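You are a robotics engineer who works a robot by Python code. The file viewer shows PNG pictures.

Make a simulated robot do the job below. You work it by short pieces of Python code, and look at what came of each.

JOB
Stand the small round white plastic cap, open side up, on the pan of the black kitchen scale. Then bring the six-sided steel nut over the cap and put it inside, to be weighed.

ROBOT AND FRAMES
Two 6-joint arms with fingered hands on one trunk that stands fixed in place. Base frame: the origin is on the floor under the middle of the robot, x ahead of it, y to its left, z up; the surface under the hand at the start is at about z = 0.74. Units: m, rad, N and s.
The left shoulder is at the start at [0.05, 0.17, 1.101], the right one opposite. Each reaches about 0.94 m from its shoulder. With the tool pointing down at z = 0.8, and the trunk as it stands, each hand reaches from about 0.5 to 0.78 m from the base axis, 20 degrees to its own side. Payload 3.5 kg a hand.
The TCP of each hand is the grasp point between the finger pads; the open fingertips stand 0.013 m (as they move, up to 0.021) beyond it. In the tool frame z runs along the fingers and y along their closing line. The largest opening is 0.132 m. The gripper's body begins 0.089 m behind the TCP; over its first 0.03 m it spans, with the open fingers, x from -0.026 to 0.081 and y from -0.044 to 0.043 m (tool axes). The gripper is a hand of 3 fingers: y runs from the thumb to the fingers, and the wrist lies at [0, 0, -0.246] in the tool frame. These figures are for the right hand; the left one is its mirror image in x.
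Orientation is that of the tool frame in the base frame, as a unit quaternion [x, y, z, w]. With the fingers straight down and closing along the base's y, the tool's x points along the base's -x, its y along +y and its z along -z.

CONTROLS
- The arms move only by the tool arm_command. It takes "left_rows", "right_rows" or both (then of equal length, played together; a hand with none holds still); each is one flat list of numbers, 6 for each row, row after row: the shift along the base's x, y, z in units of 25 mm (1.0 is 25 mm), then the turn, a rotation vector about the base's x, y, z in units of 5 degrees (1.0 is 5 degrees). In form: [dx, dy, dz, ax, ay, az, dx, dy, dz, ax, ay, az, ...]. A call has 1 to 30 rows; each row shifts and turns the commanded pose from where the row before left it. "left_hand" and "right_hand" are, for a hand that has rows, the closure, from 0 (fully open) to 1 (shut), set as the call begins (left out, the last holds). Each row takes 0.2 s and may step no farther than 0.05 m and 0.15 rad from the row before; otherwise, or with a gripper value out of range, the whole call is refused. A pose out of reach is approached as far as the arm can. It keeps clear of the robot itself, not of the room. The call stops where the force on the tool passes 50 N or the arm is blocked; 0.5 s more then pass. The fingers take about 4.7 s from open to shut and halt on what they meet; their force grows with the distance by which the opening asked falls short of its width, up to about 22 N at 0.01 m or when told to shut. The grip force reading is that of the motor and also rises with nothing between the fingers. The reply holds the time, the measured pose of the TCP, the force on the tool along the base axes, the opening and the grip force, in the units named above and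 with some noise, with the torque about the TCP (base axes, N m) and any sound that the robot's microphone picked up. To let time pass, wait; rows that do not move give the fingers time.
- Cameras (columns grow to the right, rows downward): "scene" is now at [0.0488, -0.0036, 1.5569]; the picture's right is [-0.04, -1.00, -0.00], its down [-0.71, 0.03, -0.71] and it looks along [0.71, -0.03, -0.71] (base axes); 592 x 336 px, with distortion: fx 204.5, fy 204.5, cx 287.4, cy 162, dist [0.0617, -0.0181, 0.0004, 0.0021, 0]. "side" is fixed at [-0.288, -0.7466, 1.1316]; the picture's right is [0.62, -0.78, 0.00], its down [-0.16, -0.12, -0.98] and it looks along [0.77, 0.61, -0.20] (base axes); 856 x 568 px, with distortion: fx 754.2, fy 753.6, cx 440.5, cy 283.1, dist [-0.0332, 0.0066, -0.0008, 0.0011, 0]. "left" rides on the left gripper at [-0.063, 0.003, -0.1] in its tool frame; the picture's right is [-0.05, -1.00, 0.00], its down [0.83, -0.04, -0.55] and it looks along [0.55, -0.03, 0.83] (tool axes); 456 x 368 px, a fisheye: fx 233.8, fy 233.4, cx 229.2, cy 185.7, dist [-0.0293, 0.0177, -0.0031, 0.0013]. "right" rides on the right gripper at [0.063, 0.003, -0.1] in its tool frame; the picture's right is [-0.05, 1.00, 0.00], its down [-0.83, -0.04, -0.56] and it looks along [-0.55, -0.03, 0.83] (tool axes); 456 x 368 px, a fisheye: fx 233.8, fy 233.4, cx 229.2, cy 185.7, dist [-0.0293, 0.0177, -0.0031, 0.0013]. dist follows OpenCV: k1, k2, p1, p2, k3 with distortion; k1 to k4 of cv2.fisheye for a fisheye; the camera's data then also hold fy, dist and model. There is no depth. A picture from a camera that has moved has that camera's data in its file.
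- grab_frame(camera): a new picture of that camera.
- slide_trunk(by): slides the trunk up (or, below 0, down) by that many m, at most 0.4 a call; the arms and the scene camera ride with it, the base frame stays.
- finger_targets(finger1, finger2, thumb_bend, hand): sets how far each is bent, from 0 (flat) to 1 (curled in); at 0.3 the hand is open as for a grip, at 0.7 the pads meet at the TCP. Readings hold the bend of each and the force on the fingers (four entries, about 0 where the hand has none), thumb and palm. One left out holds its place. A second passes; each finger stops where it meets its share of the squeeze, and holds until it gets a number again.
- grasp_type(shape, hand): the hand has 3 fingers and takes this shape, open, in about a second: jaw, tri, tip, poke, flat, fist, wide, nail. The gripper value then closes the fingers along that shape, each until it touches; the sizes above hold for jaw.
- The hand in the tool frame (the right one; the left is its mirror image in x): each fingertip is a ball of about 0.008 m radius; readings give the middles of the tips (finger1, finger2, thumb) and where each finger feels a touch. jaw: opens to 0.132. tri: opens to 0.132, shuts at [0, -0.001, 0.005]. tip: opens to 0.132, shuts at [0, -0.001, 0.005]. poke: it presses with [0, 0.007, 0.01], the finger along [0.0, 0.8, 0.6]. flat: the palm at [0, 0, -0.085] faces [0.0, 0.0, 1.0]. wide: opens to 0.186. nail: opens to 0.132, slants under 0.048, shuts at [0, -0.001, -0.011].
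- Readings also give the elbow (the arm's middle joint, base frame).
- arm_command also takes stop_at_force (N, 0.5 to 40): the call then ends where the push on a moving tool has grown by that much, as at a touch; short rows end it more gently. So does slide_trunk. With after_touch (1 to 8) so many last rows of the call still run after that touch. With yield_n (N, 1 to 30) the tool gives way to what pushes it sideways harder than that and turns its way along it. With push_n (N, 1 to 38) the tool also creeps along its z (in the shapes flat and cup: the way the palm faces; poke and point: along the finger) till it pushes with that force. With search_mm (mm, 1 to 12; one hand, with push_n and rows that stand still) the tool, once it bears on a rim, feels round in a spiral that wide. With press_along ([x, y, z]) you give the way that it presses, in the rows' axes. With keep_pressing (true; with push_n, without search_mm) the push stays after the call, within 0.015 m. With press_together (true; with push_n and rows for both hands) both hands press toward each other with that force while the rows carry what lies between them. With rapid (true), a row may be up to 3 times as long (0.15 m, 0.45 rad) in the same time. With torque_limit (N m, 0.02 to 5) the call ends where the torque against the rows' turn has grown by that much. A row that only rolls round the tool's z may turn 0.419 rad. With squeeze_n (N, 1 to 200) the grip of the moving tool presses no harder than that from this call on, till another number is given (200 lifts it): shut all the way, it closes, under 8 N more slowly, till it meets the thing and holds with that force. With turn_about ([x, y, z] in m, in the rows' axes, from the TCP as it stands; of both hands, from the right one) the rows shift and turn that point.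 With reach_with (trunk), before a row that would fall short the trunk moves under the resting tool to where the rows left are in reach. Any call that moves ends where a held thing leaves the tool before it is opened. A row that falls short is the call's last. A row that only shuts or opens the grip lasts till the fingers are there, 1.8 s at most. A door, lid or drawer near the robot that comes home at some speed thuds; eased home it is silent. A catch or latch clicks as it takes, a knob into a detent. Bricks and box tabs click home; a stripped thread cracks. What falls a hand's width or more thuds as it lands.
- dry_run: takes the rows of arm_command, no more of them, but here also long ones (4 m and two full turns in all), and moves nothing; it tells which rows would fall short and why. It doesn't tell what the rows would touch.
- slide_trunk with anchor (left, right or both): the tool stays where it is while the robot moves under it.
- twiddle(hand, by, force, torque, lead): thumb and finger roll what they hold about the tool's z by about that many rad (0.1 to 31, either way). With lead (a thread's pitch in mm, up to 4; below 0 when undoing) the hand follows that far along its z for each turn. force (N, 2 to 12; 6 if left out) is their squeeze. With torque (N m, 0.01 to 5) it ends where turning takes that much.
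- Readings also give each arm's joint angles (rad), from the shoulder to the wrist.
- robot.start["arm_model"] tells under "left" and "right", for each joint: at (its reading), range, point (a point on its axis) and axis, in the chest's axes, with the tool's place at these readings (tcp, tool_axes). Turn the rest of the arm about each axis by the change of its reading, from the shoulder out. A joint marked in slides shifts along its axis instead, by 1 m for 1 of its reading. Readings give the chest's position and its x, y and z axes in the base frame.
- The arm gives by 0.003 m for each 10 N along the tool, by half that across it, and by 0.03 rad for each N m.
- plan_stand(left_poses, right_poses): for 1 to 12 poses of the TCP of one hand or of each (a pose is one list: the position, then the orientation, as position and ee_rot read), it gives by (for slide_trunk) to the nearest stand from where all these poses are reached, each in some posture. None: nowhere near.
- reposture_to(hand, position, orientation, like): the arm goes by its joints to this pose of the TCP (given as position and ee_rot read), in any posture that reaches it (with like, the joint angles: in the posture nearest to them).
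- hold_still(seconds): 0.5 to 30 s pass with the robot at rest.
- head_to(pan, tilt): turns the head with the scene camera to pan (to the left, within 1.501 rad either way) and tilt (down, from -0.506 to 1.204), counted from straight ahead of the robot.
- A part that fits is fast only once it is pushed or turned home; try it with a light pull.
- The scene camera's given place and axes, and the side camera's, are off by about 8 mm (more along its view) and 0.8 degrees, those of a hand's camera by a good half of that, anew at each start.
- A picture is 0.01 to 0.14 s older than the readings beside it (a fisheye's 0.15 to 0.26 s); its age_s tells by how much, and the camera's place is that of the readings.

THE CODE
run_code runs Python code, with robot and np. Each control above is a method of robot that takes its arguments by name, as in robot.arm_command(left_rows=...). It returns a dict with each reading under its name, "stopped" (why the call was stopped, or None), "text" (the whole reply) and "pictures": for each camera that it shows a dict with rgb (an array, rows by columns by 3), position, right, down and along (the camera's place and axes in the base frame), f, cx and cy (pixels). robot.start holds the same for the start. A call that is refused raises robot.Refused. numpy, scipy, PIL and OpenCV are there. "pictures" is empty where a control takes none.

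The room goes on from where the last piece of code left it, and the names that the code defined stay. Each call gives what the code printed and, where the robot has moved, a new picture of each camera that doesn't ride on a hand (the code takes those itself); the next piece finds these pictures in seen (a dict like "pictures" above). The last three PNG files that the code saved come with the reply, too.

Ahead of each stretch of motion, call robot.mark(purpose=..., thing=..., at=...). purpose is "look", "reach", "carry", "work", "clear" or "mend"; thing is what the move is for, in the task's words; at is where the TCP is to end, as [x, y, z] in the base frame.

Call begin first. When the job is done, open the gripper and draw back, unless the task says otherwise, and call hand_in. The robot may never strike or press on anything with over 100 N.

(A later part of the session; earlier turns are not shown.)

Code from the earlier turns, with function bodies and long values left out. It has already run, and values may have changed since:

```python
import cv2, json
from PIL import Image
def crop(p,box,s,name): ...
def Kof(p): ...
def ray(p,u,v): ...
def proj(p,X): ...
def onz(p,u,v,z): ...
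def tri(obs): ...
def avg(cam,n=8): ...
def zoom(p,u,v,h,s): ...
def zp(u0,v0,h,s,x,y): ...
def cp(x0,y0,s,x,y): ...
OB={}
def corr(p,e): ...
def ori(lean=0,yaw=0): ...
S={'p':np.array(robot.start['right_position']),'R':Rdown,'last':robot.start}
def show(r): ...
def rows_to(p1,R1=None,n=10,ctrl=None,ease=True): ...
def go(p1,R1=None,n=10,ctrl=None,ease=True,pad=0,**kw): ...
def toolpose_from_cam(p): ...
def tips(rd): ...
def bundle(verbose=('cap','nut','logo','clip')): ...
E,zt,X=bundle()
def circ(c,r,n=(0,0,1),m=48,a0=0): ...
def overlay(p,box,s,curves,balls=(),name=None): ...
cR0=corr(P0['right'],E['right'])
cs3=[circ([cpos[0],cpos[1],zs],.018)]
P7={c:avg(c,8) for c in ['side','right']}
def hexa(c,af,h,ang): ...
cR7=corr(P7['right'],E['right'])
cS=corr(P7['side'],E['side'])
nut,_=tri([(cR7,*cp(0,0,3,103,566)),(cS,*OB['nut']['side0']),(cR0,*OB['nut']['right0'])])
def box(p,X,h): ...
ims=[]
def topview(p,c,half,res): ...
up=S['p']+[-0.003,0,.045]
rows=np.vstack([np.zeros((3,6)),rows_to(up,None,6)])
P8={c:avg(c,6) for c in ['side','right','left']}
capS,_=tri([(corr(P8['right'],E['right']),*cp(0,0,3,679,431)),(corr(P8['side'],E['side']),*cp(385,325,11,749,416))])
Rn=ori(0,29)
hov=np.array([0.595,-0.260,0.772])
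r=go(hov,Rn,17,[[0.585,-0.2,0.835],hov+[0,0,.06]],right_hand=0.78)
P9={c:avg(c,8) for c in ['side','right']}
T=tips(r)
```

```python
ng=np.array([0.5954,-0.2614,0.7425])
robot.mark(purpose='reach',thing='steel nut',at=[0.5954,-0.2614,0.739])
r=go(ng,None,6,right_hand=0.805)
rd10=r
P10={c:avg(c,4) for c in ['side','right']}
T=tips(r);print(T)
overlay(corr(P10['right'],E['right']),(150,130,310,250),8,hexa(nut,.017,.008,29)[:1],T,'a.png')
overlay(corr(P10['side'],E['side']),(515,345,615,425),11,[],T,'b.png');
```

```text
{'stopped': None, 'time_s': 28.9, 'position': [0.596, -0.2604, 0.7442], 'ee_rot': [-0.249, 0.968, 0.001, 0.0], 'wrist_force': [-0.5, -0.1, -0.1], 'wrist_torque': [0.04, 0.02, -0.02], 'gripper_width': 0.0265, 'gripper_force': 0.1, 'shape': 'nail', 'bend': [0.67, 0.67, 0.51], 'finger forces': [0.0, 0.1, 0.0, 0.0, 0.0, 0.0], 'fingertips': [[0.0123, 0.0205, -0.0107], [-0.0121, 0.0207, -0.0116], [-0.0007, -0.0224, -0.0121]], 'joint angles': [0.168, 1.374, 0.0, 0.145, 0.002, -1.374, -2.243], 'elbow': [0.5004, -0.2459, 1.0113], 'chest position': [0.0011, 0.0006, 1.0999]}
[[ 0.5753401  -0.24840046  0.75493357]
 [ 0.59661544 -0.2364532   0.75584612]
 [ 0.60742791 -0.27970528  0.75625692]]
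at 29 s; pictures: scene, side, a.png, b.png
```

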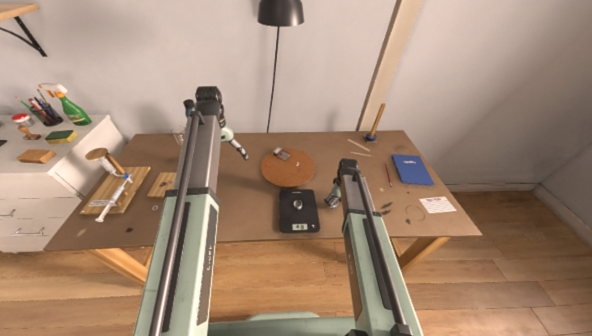

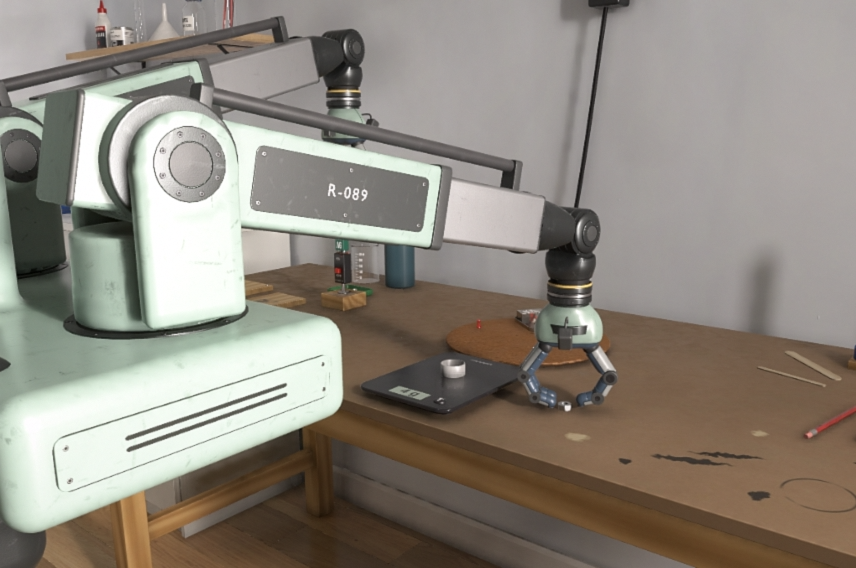

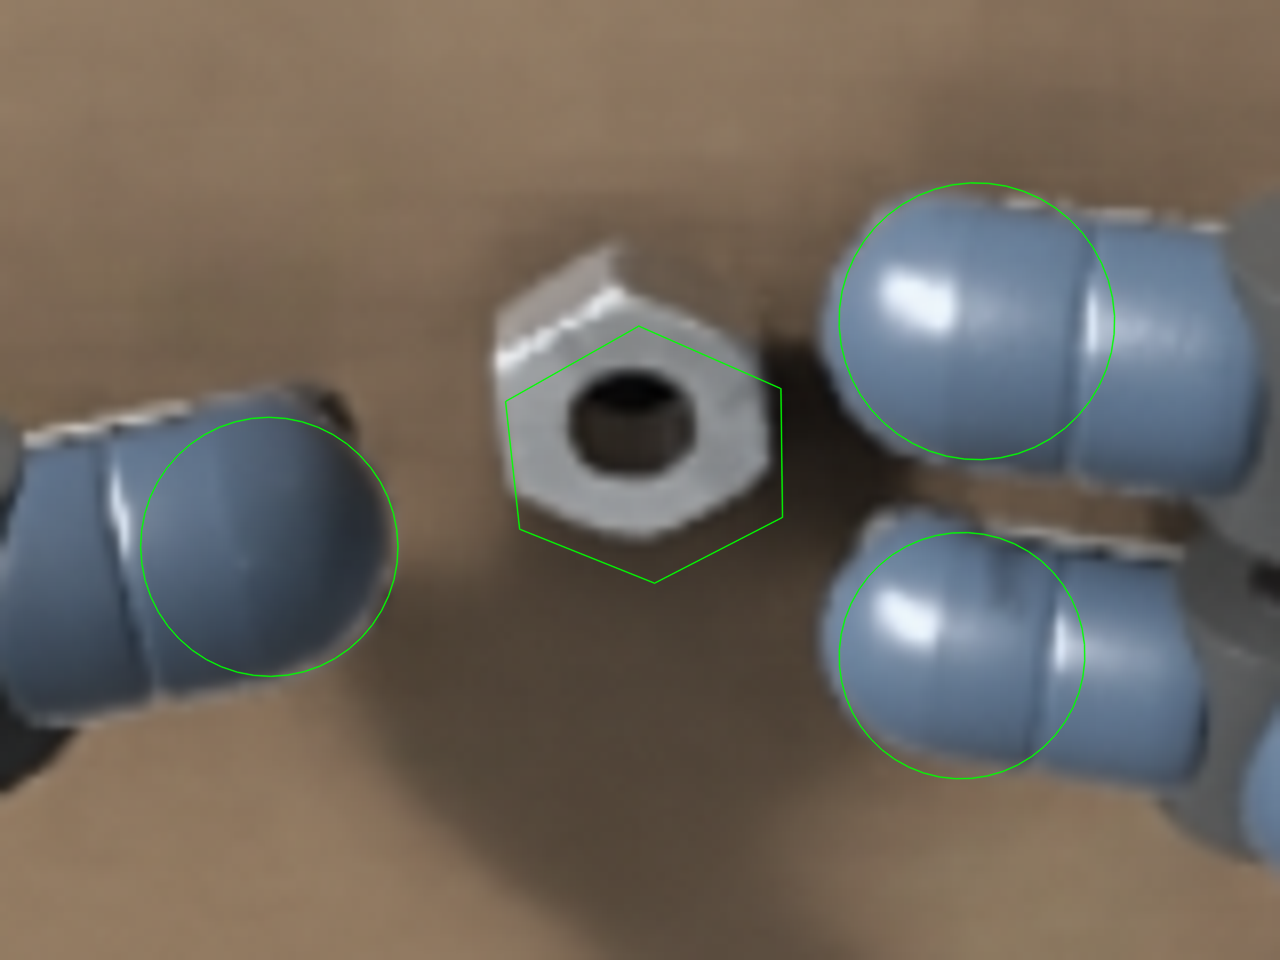

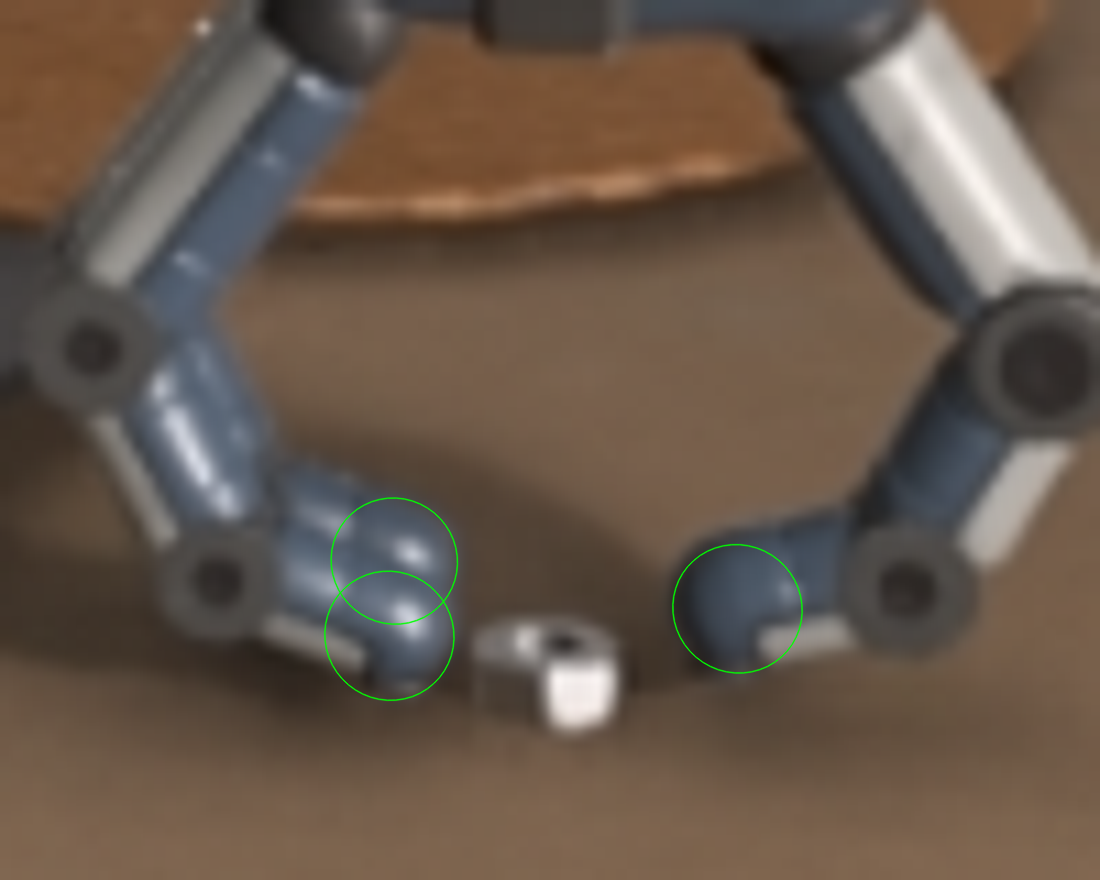

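```python
robot.mark(purpose='reach',thing='steel nut',at=[0.595,-0.261,0.738])
rows=np.zeros((4,6)); rows[0,:3]=np.array([-0.0011,-0.0006,0])/.025
r=robot.arm_command(right_rows=rows.ravel().tolist(),push_n=3); show(r)
rd11=r
if max(r['right_finger forces'])>0.5:
    r=robot.arm_command(right_rows=[0]*6*6,right_hand=1.0,squeeze_n=5,push_n=3); show(r)
rd12=r
P12={c:avg(c,4) for c in ['side','right']}
T=tips(r);print(T)
overlay(corr(P12['right'],E['right']),(150,130,310,250),8,[],T,'a.png')
overlay(corr(P12['side'],E['side']),(515,345,615,425),11,[],[],'b.png');
```

```text
{'stopped': None, 'time_s': 30.0, 'position': [0.5939, -0.2632, 0.7387], 'ee_rot': [-0.249, 0.968, 0.001, 0.0], 'wrist_force': [-0.1, 0.6, 0.4], 'mean force': [0.35, -0.02, -0.02], 'wrist_torque': [0.03, 0.0, -0.01], 'gripper_width': 0.0265, 'gripper_force': 0.0, 'shape': 'nail', 'bend': [0.67, 0.67, 0.51], 'finger forces': [0.0, 0.1, 0.0, 0.0, 0.1, 0.0], 'fingertips': [[0.0123, 0.0205, -0.0107], [-0.0121, 0.0207, -0.0116], [-0.0007, -0.0224, -0.0121]], 'joint angles': [0.169, 1.367, 0.0, 0.143, 0.002, -1.367, -2.244], 'elbow': [0.4964, -0.2495, 1.0067], 'chest position': [0.0011, 0.0006, 1.0999]}
[[ 0.5732401  -0.25120046  0.74943357]
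 [ 0.59451544 -0.2392532   0.75034612]
 [ 0.60532791 -0.28250528  0.75075692]]
at 30 s; pictures: scene, side, a.png, b.png
```

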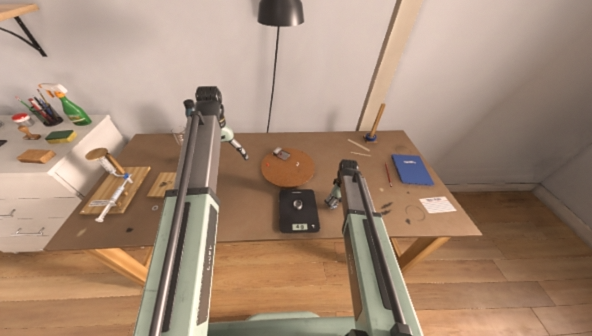

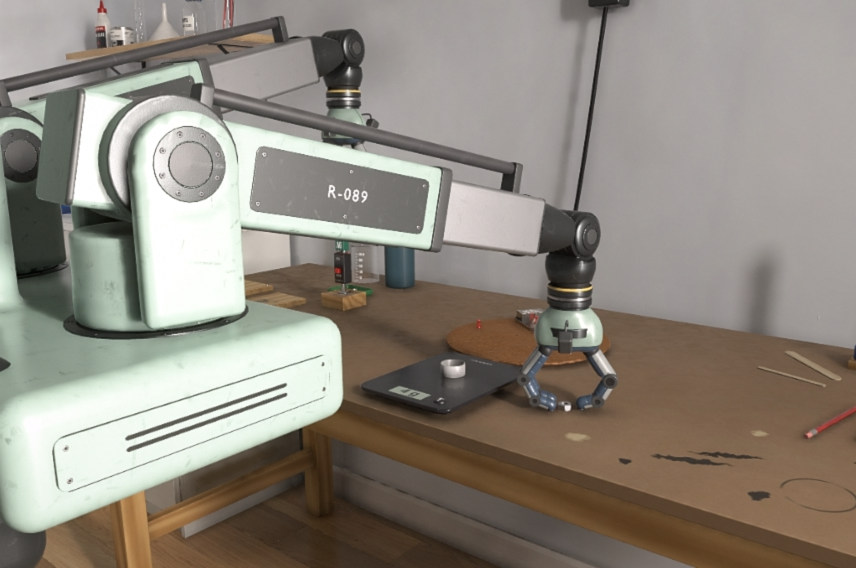

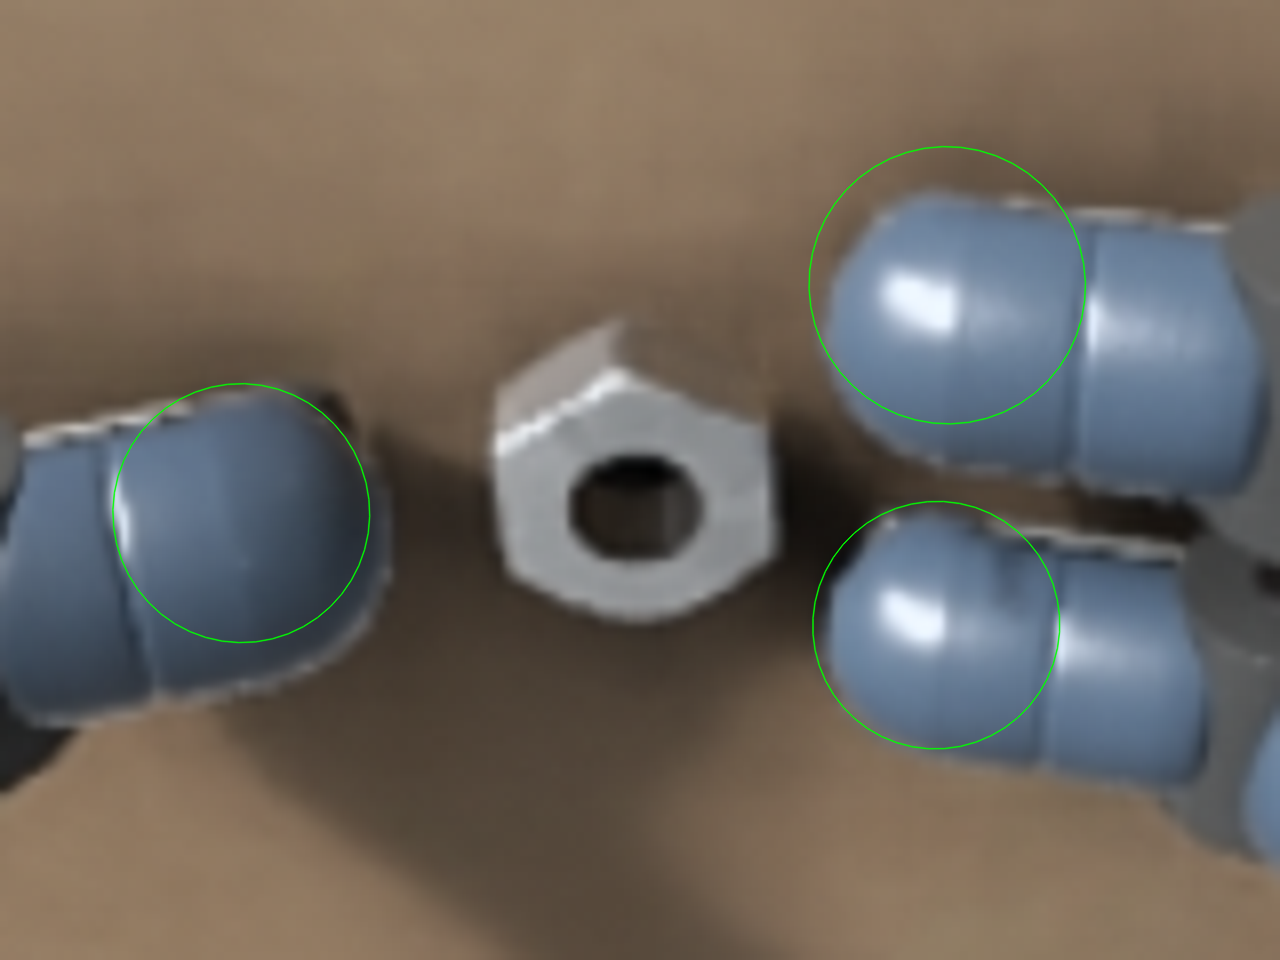

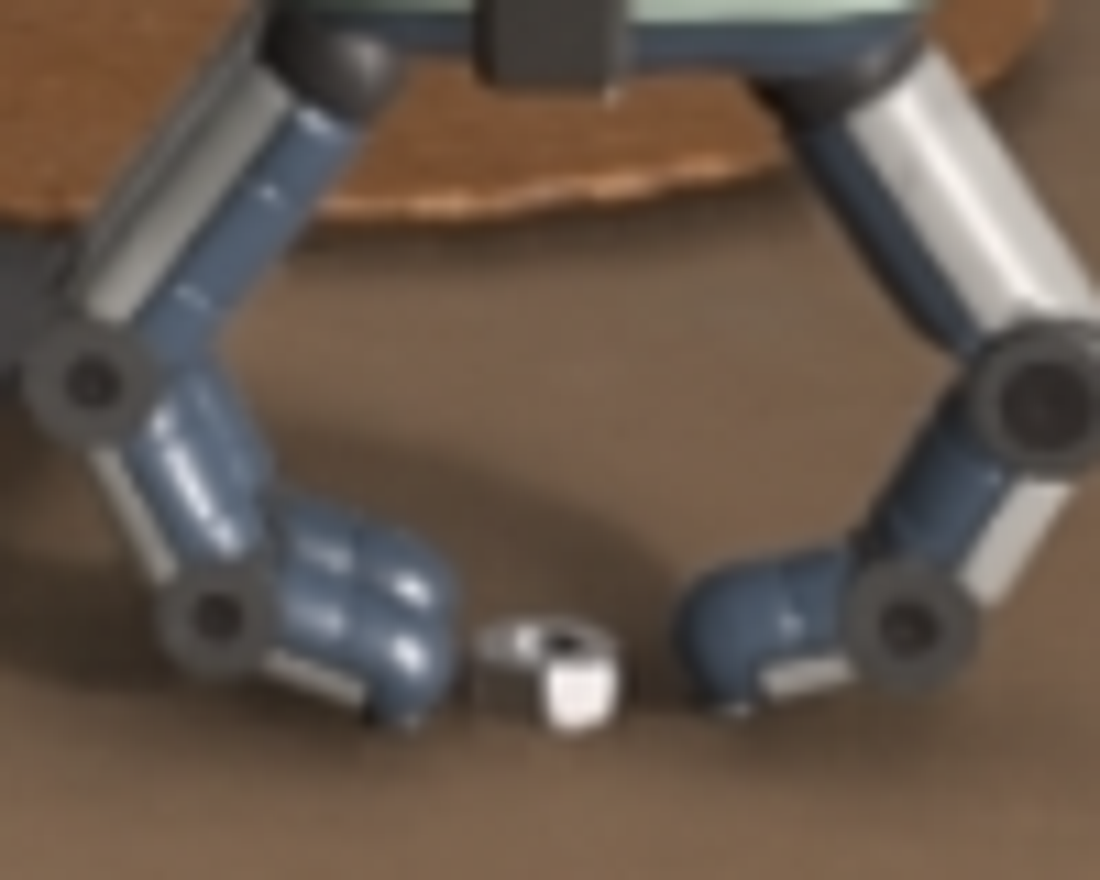

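```python
robot.mark(purpose='reach',thing='steel nut',at=[0.5945,-0.262,0.737])
r=robot.arm_command(right_rows=[0]*6*5,push_n=3); show(r)
rd11=r
if max(r['right_finger forces'])>0.4 or r['right_mean force'][2]>0.8:
    r=robot.arm_command(right_rows=[0]*6*6,right_hand=1.0,squeeze_n=5,push_n=3); show(r)
rd12=r
P12={c:avg(c,4) for c in ['side','right']}
T=tips(r);print(T)
overlay(corr(P12['right'],E['right']),(150,130,310,250),8,[],[],'a.png')
overlay(corr(P12['side'],E['side']),(515,345,615,425),11,[],[],'b.png');
```

```text
{'stopped': None, 'time_s': 31.5, 'position': [0.5943, -0.262, 0.7362], 'ee_rot': [-0.249, 0.968, 0.002, 0.0], 'wrist_force': [-0.3, 1.3, 5.1], 'mean force': [-0.56, 0.28, 2.21], 'wrist_torque': [0.03, 0.02, 0.04], 'gripper_width': 0.0261, 'gripper_force': 0.0, 'shape': 'nail', 'bend': [0.67, 0.67, 0.51], 'finger forces': [0.7, 2.1, 0.1, 0.1, 1.3, 0.1], 'fingertips': [[0.0123, 0.0205, -0.0107], [-0.0121, 0.0207, -0.0116], [-0.0007, -0.0224, -0.0121]], 'touch': [[0.0117, 0.0165, -0.0028], [-0.0107, 0.017, -0.0028], [-0.0004, -0.0223, -0.0033]], 'joint angles': [0.169, 1.363, 0.0, 0.145, 0.003, -1.363, -2.246], 'elbow': [0.4995, -0.2464, 1.007], 'chest position': [0.0008, 0.0007, 1.0999]}
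{'stopped': None, 'time_s': 34.1, 'position': [0.5945, -0.2619, 0.736], 'ee_rot': [-0.249, 0.968, 0.002, 0.0], 'wrist_force': [0.8, 1.0, 2.5], 'mean force': [-0.31, 0.32, 2.63], 'wrist_torque': [0.03, 0.0, -0.01], 'gripper_width': 0.0066, 'gripper_force': 4.5, 'shape': 'nail', 'bend': [0.74, 0.73, 0.56], 'finger forces': [3.6, 5.5, 0.1, 0.0, 5.5, 0.1], 'fingertips': [[0.0112, 0.0084, -0.0103], [-0.0123, 0.0106, -0.0114], [-0.0001, -0.0143, -0.0119]], 'touch': [[0.0067, 0.0042, -0.0074], [-0.0067, 0.0075, -0.0066], [-0.0004, -0.0082, -0.0118]], 'joint angles': [0.169, 1.363, 0.0, 0.145, 0.003, -1.363, -2.244], 'elbow': [0.4983, -0.2472, 1.0058], 'chest position': [0.0009, 0.0007, 1.0999]}
[[ 0.58064717 -0.25998698  0.74632131]
 [ 0.60016981 -0.24672482  0.74745325]
 [ 0.60149967 -0.2744228   0.74784458]]
at 34 s; pictures: scene, side, a.png, b.png
```

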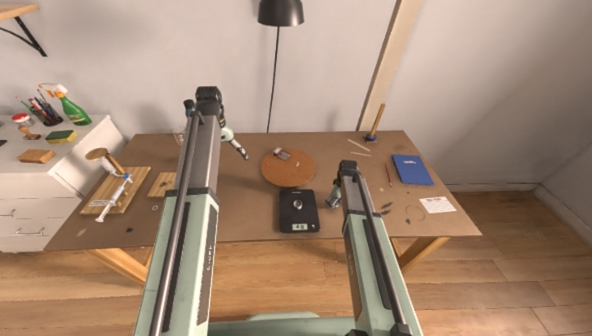

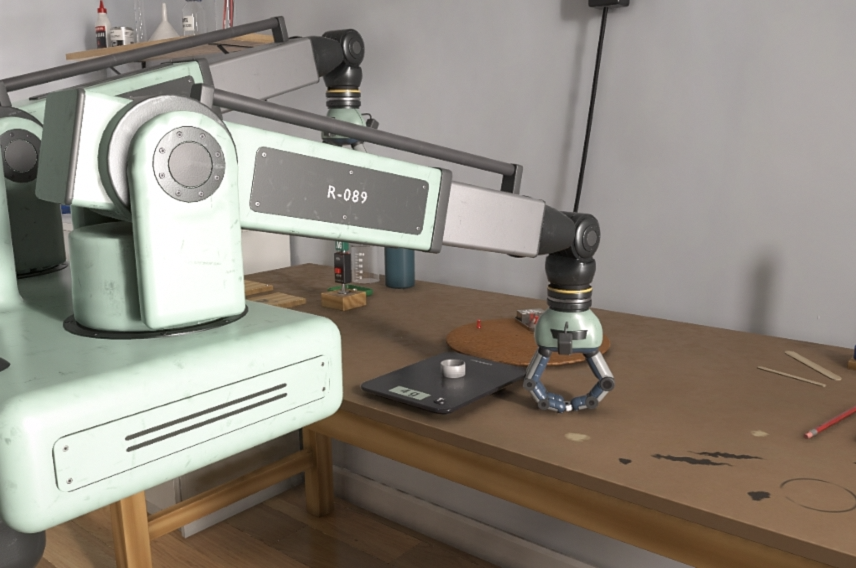

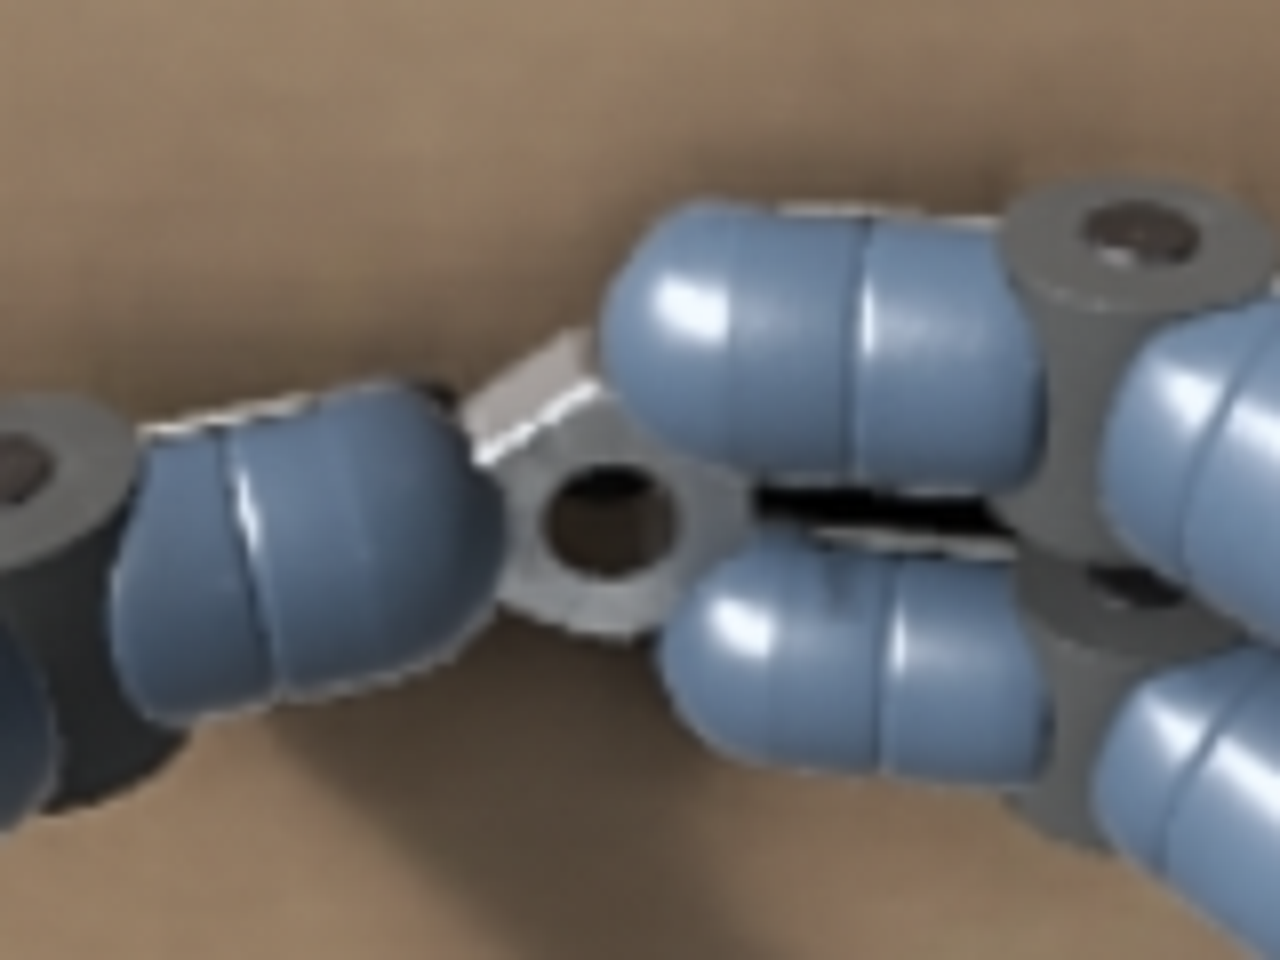

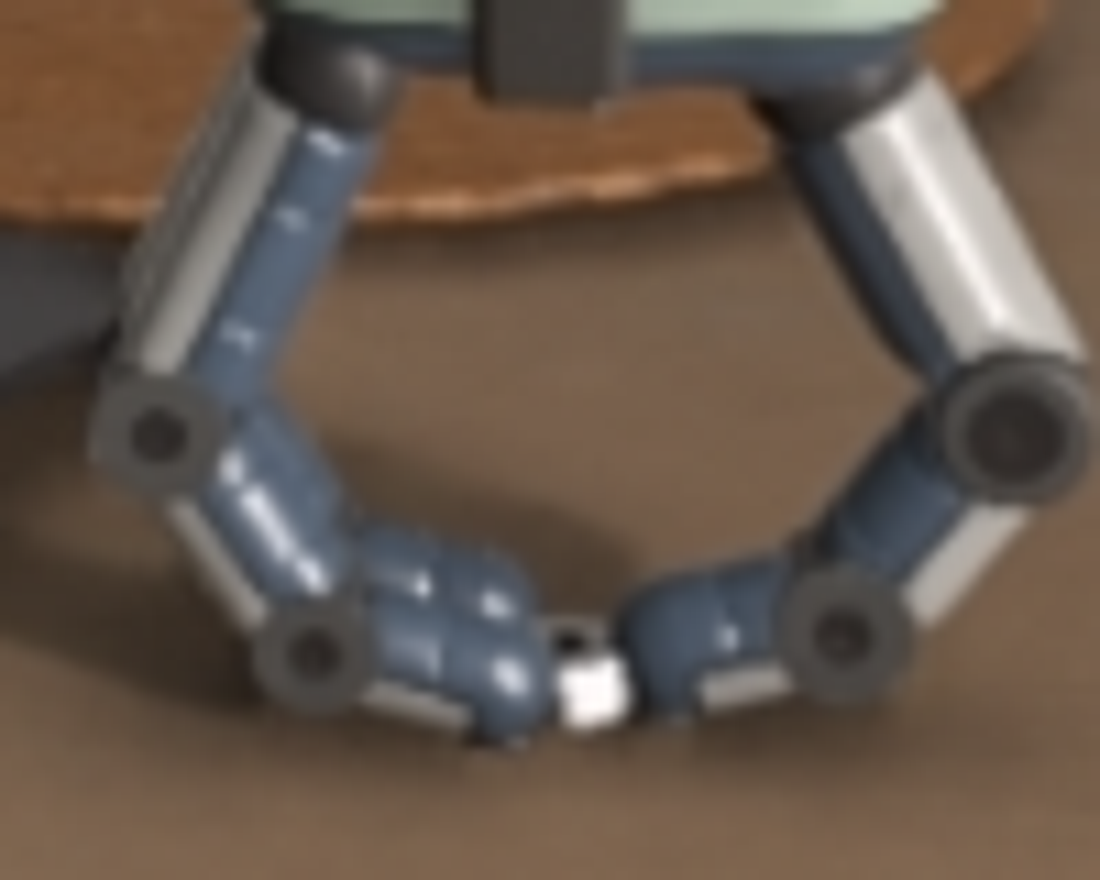

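```python
S['p']=np.array([0.5945,-0.2619,0.7357])
robot.mark(purpose='carry',thing='steel nut',at=[0.575,-0.079,0.776])
r=go(S['p']+[0,0,.032],None,4,ease=False)
rd13=r
P13={c:avg(c,4) for c in ['side','right']}
crop(P13['right'],(0,0,456,368),3,'a.png')
cs4=[circ(capS,.018),circ(capS-[0,0,.018],.018)]
overlay(corr(P13['side'],E['side']),(425,335,625,425),8,cs4,[],'b.png');
```

```text
{'stopped': None, 'time_s': 35.4, 'position': [0.5937, -0.2607, 0.768], 'ee_rot': [-0.249, 0.968, 0.001, 0.0], 'wrist_force': [0.6, 0.3, -0.1], 'wrist_torque': [-0.01, -0.01, 0.02], 'gripper_width': 0.0064, 'gripper_force': 3.9, 'shape': 'nail', 'bend': [0.74, 0.73, 0.56], 'finger forces': [3.0, 4.1, 0.0, 0.0, 4.4, 0.0], 'fingertips': [[0.0112, 0.0084, -0.0103], [-0.0123, 0.0106, -0.0114], [-0.0001, -0.0143, -0.0119]], 'touch': [[0.0062, 0.0046, -0.0086], [-0.006, 0.0057, -0.0076], [0.0003, -0.0084, -0.0116]], 'joint angles': [0.169, 1.415, 0.0, 0.138, 0.002, -1.415, -2.244], 'elbow': [0.4977, -0.2449, 1.0297], 'chest position': [0.0011, 0.0006, 1.0999]}
at 35 s; pictures: scene, side, a.png, b.png
```

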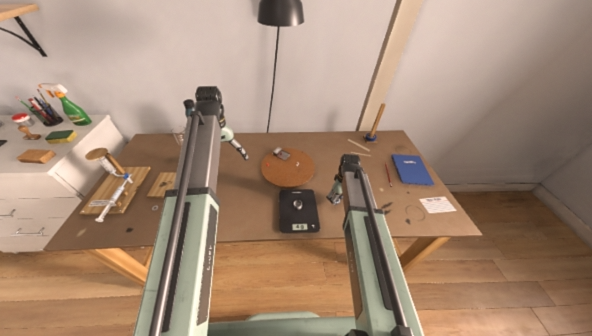

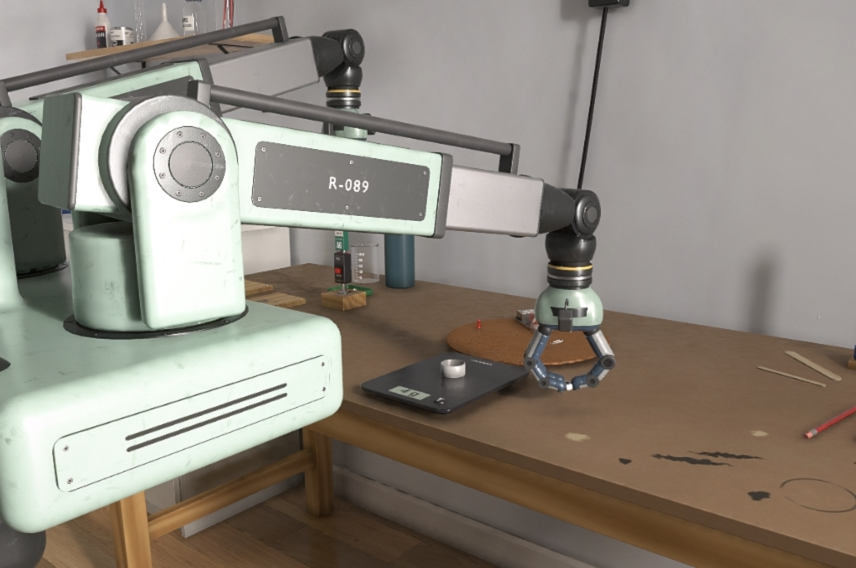

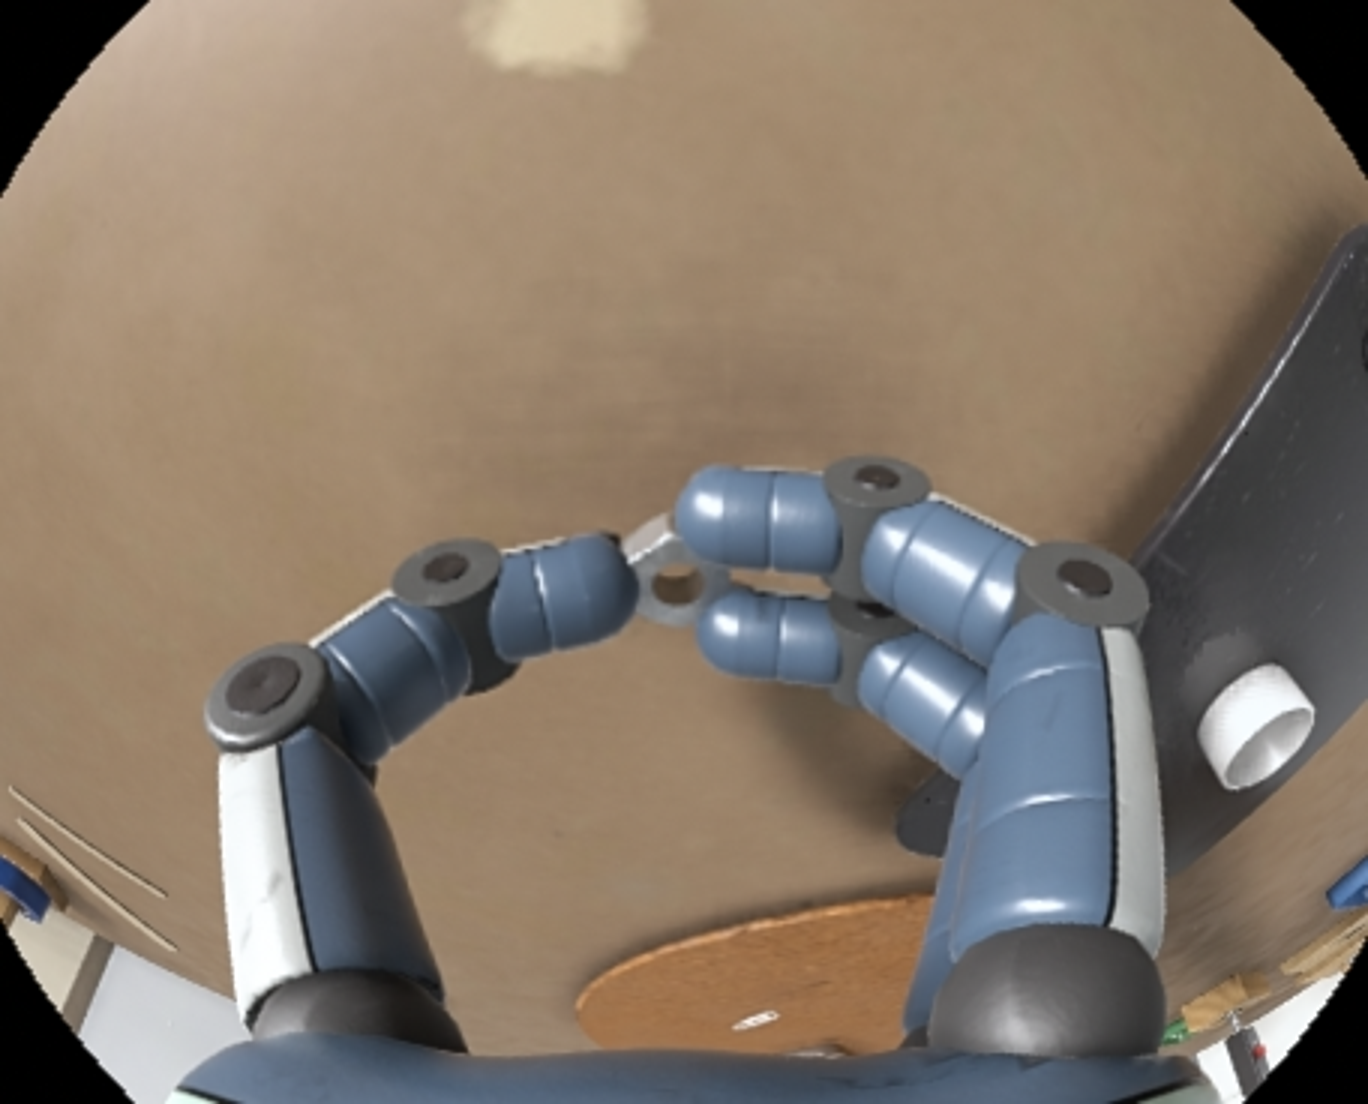

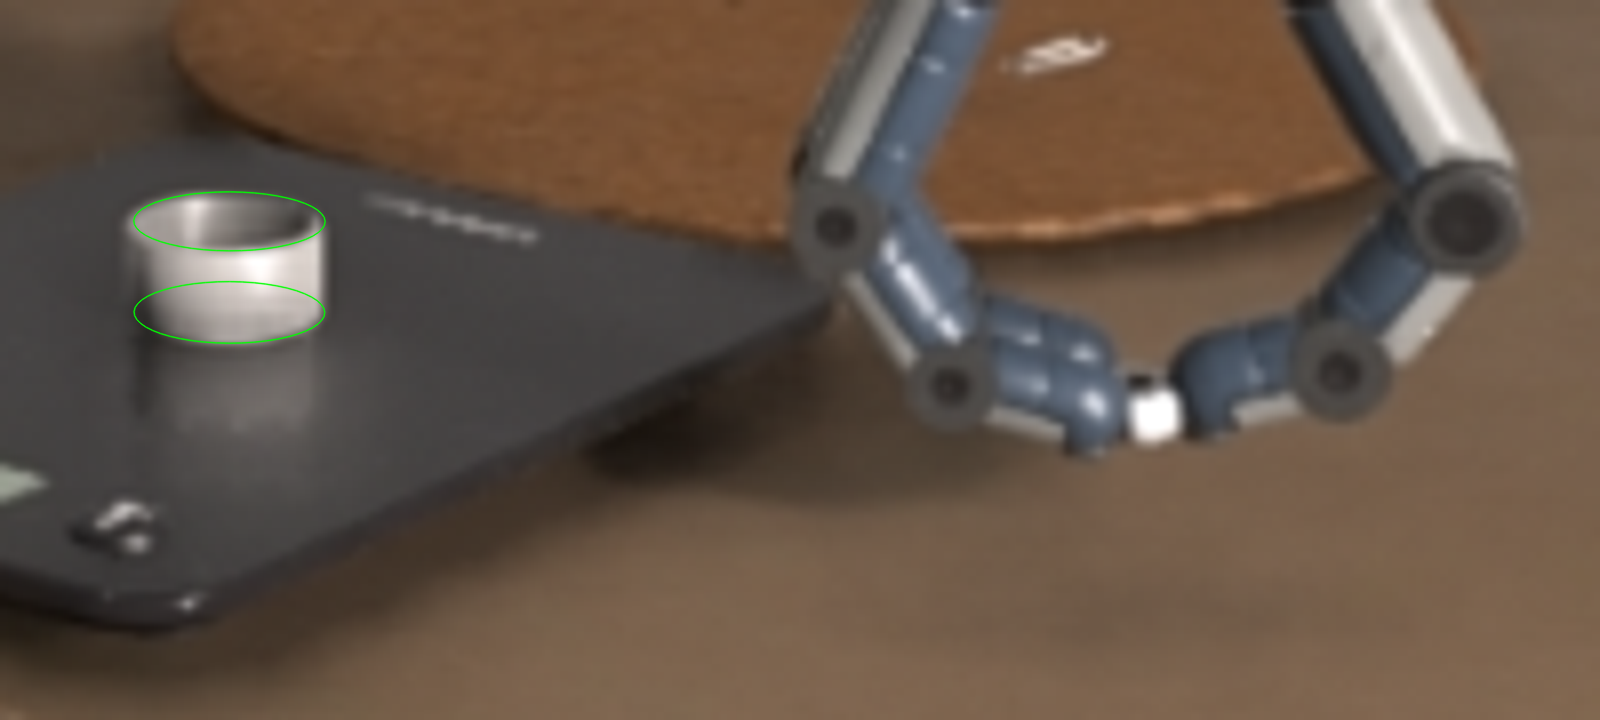

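```python
drop=np.array([0.5741,-0.0802,0.776])
robot.mark(purpose='carry',thing='steel nut',at=drop.tolist())
r=go(drop+[0,0,.011],None,15,[S['p']+[0,0.005,.05],drop+[0,-0.01,.05]])
rd14=r
P14={c:avg(c,6) for c in ['side','right','left']}
overlay(corr(P14['right'],E['right']),(150,120,310,240),8,cs4[:1],tips(r),'a.png')
overlay(corr(P14['side'],E['side']),(400,325,500,405),11,cs4[:1],[],'b.png')
c=corr(P14['left'],E['left']);overlay(c,box(c,capS,40),10,cs4[:1],tips(r),'c.png');
```

```text
{'stopped': None, 'time_s': 38.7, 'position': [0.5739, -0.0812, 0.7871], 'ee_rot': [-0.249, 0.968, 0.001, 0.0], 'wrist_force': [-0.2, 1.2, 0.2], 'wrist_torque': [0.0, 0.03, 0.0], 'gripper_width': 0.0064, 'gripper_force': 3.5, 'shape': 'nail', 'bend': [0.74, 0.73, 0.56], 'finger forces': [3.0, 4.1, 0.0, 0.1, 4.2, 0.0], 'fingertips': [[0.0112, 0.0084, -0.0103], [-0.0123, 0.0106, -0.0114], [-0.0001, -0.0143, -0.0119]], 'touch': [[0.0064, 0.0044, -0.0078], [-0.0063, 0.0054, -0.0067], [0.0001, -0.0078, -0.0126]], 'joint angles': [-0.169, 1.447, 0.0, 0.115, 0.002, -1.445, -1.906], 'elbow': [0.4763, -0.0956, 1.0484], 'chest position': [0.0011, 0.0009, 1.0999]}
at 39 s; pictures: scene, side, a.png, b.png, c.png
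```

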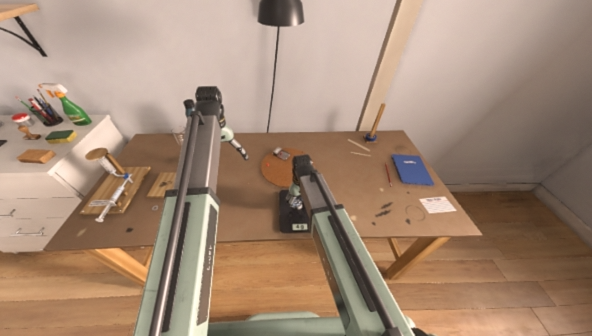

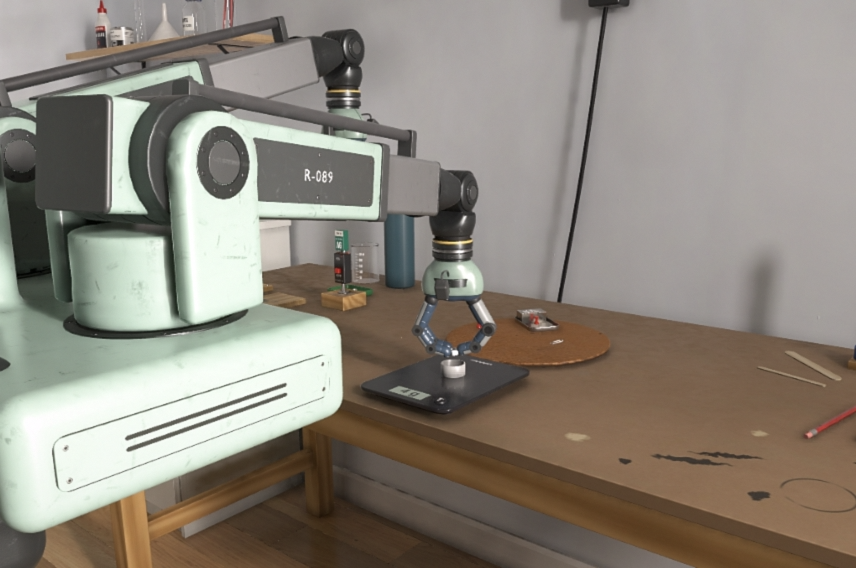

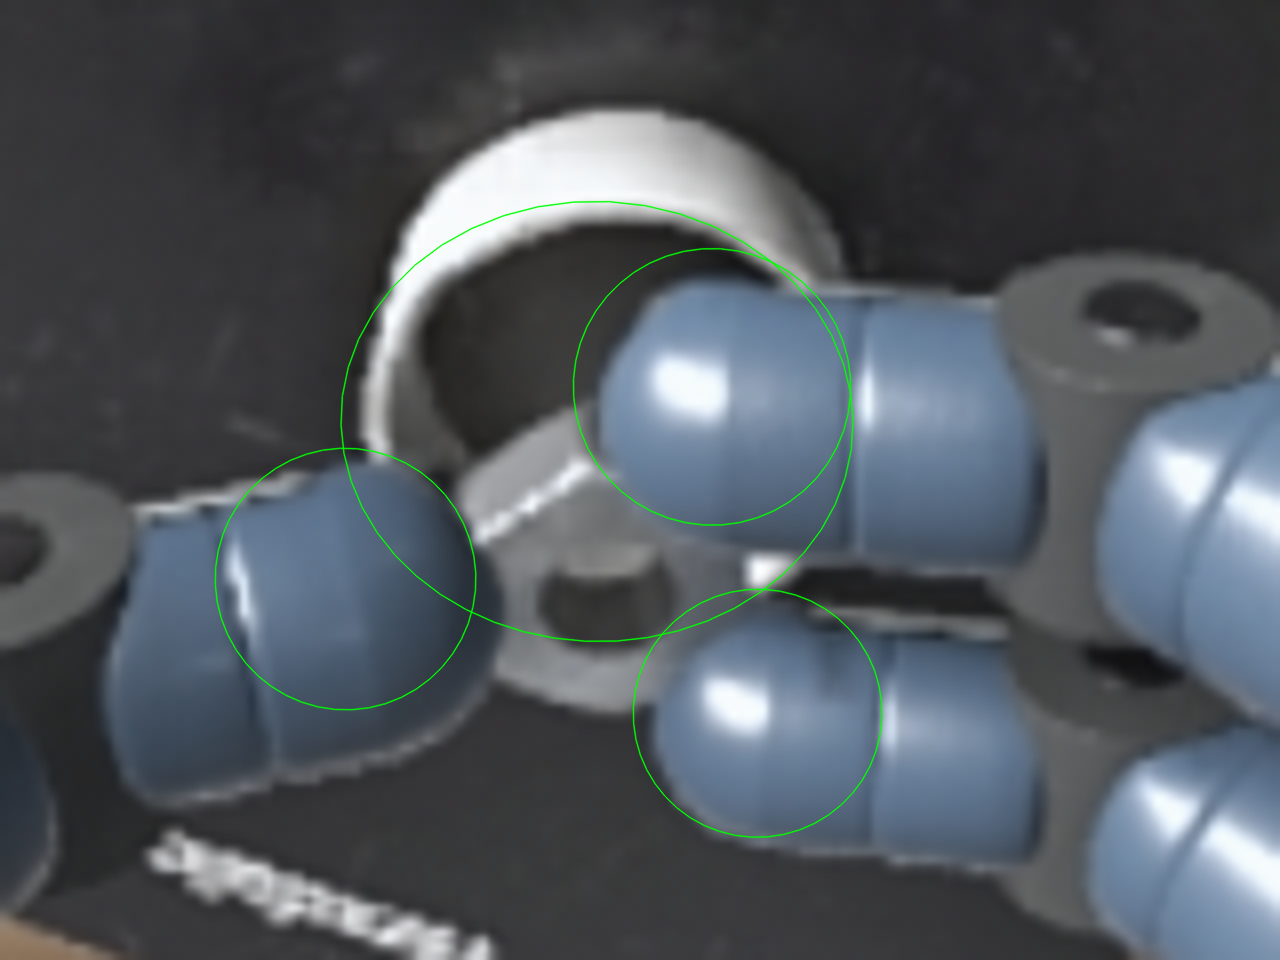

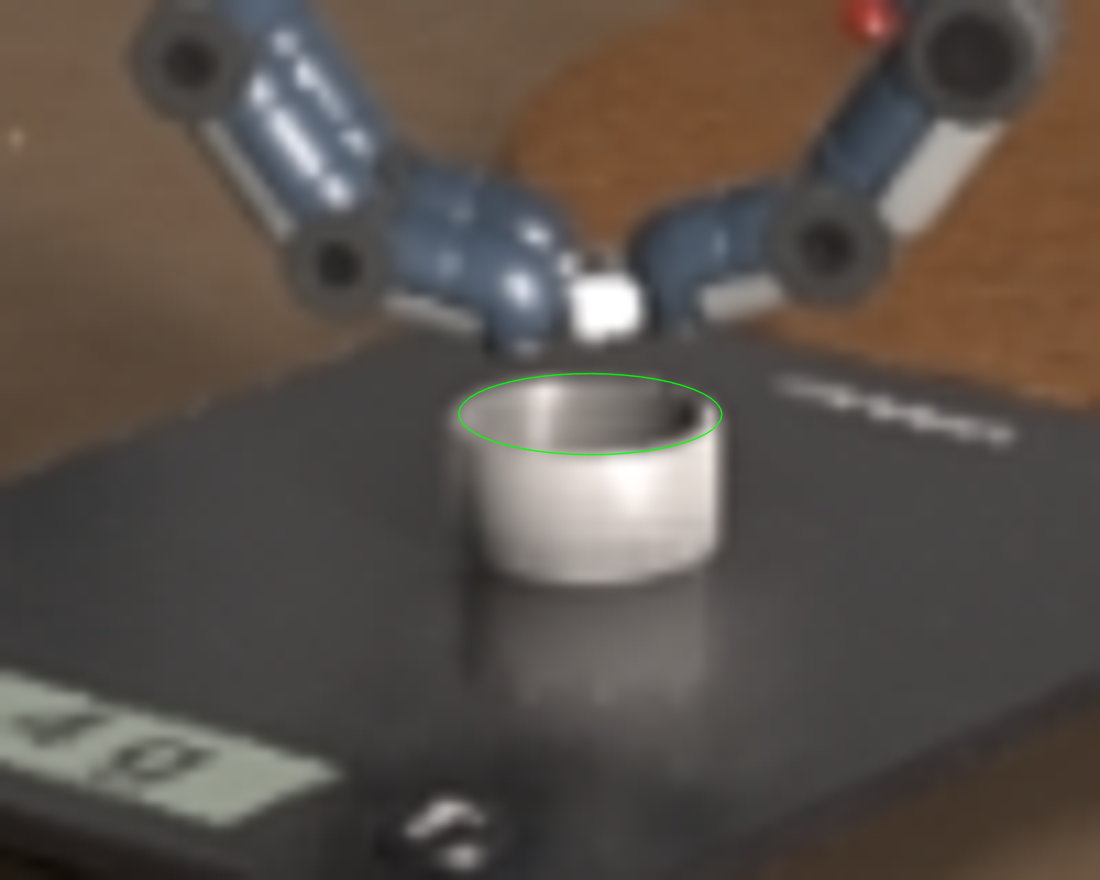

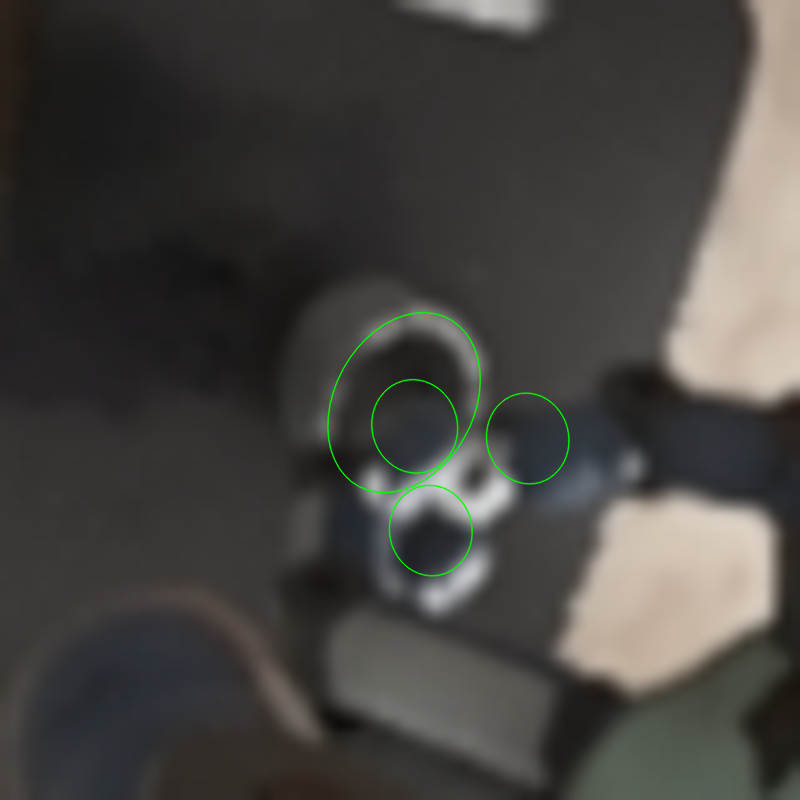

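```python
c=corr(P14['right'],E['right'])
a=onz(c,*cp(150,120,8,607,600),capS[2]+.0215); b=onz(c,*cp(150,120,8,615,425),capS[2]); print(a,b,b-a)
d=np.clip((b-a)[:2],-.003,.003)
drop=np.array([S['p'][0]+d[0],S['p'][1]+d[1],0.7748])
robot.mark(purpose='carry',thing='steel nut',at=drop.round(4).tolist())
r=go(drop,None,6,stop_at_force=1.5)
P15={c:avg(c,6) for c in ['side','right']}
overlay(corr(P15['right'],E['right']),(150,120,310,240),8,[],[],'a.png')
overlay(corr(P15['side'],E['side']),(385,325,500,405),11,[],[],'b.png');
```

```text
[ 0.57442266 -0.07906138  0.80036047] [ 0.57475042 -0.07857883  0.77886047] [ 0.00032776  0.00048255 -0.0215    ]
{'stopped': None, 'time_s': 40.3, 'position': [0.5756, -0.0806, 0.7748], 'ee_rot': [-0.249, 0.968, 0.001, 0.0], 'wrist_force': [-0.7, 0.0, 0.7], 'wrist_torque': [-0.01, -0.04, 0.02], 'gripper_width': 0.0064, 'gripper_force': 3.9, 'shape': 'nail', 'bend': [0.74, 0.73, 0.56], 'finger forces': [3.0, 4.2, 0.1, 0.0, 4.2, 0.0], 'fingertips': [[0.0112, 0.0084, -0.0103], [-0.0123, 0.0106, -0.0114], [-0.0001, -0.0143, -0.0119]], 'touch': [[0.0051, 0.0042, -0.0085], [-0.0057, 0.0063, -0.0069], [-0.0002, -0.0082, -0.0121]], 'joint angles': [-0.168, 1.424, 0.0, 0.119, 0.002, -1.424, -1.908], 'elbow': [0.475, -0.0958, 1.0387], 'chest position': [0.0011, 0.0009, 1.0999]}
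at 40 s; pictures: scene, side, a.png, b.png
```

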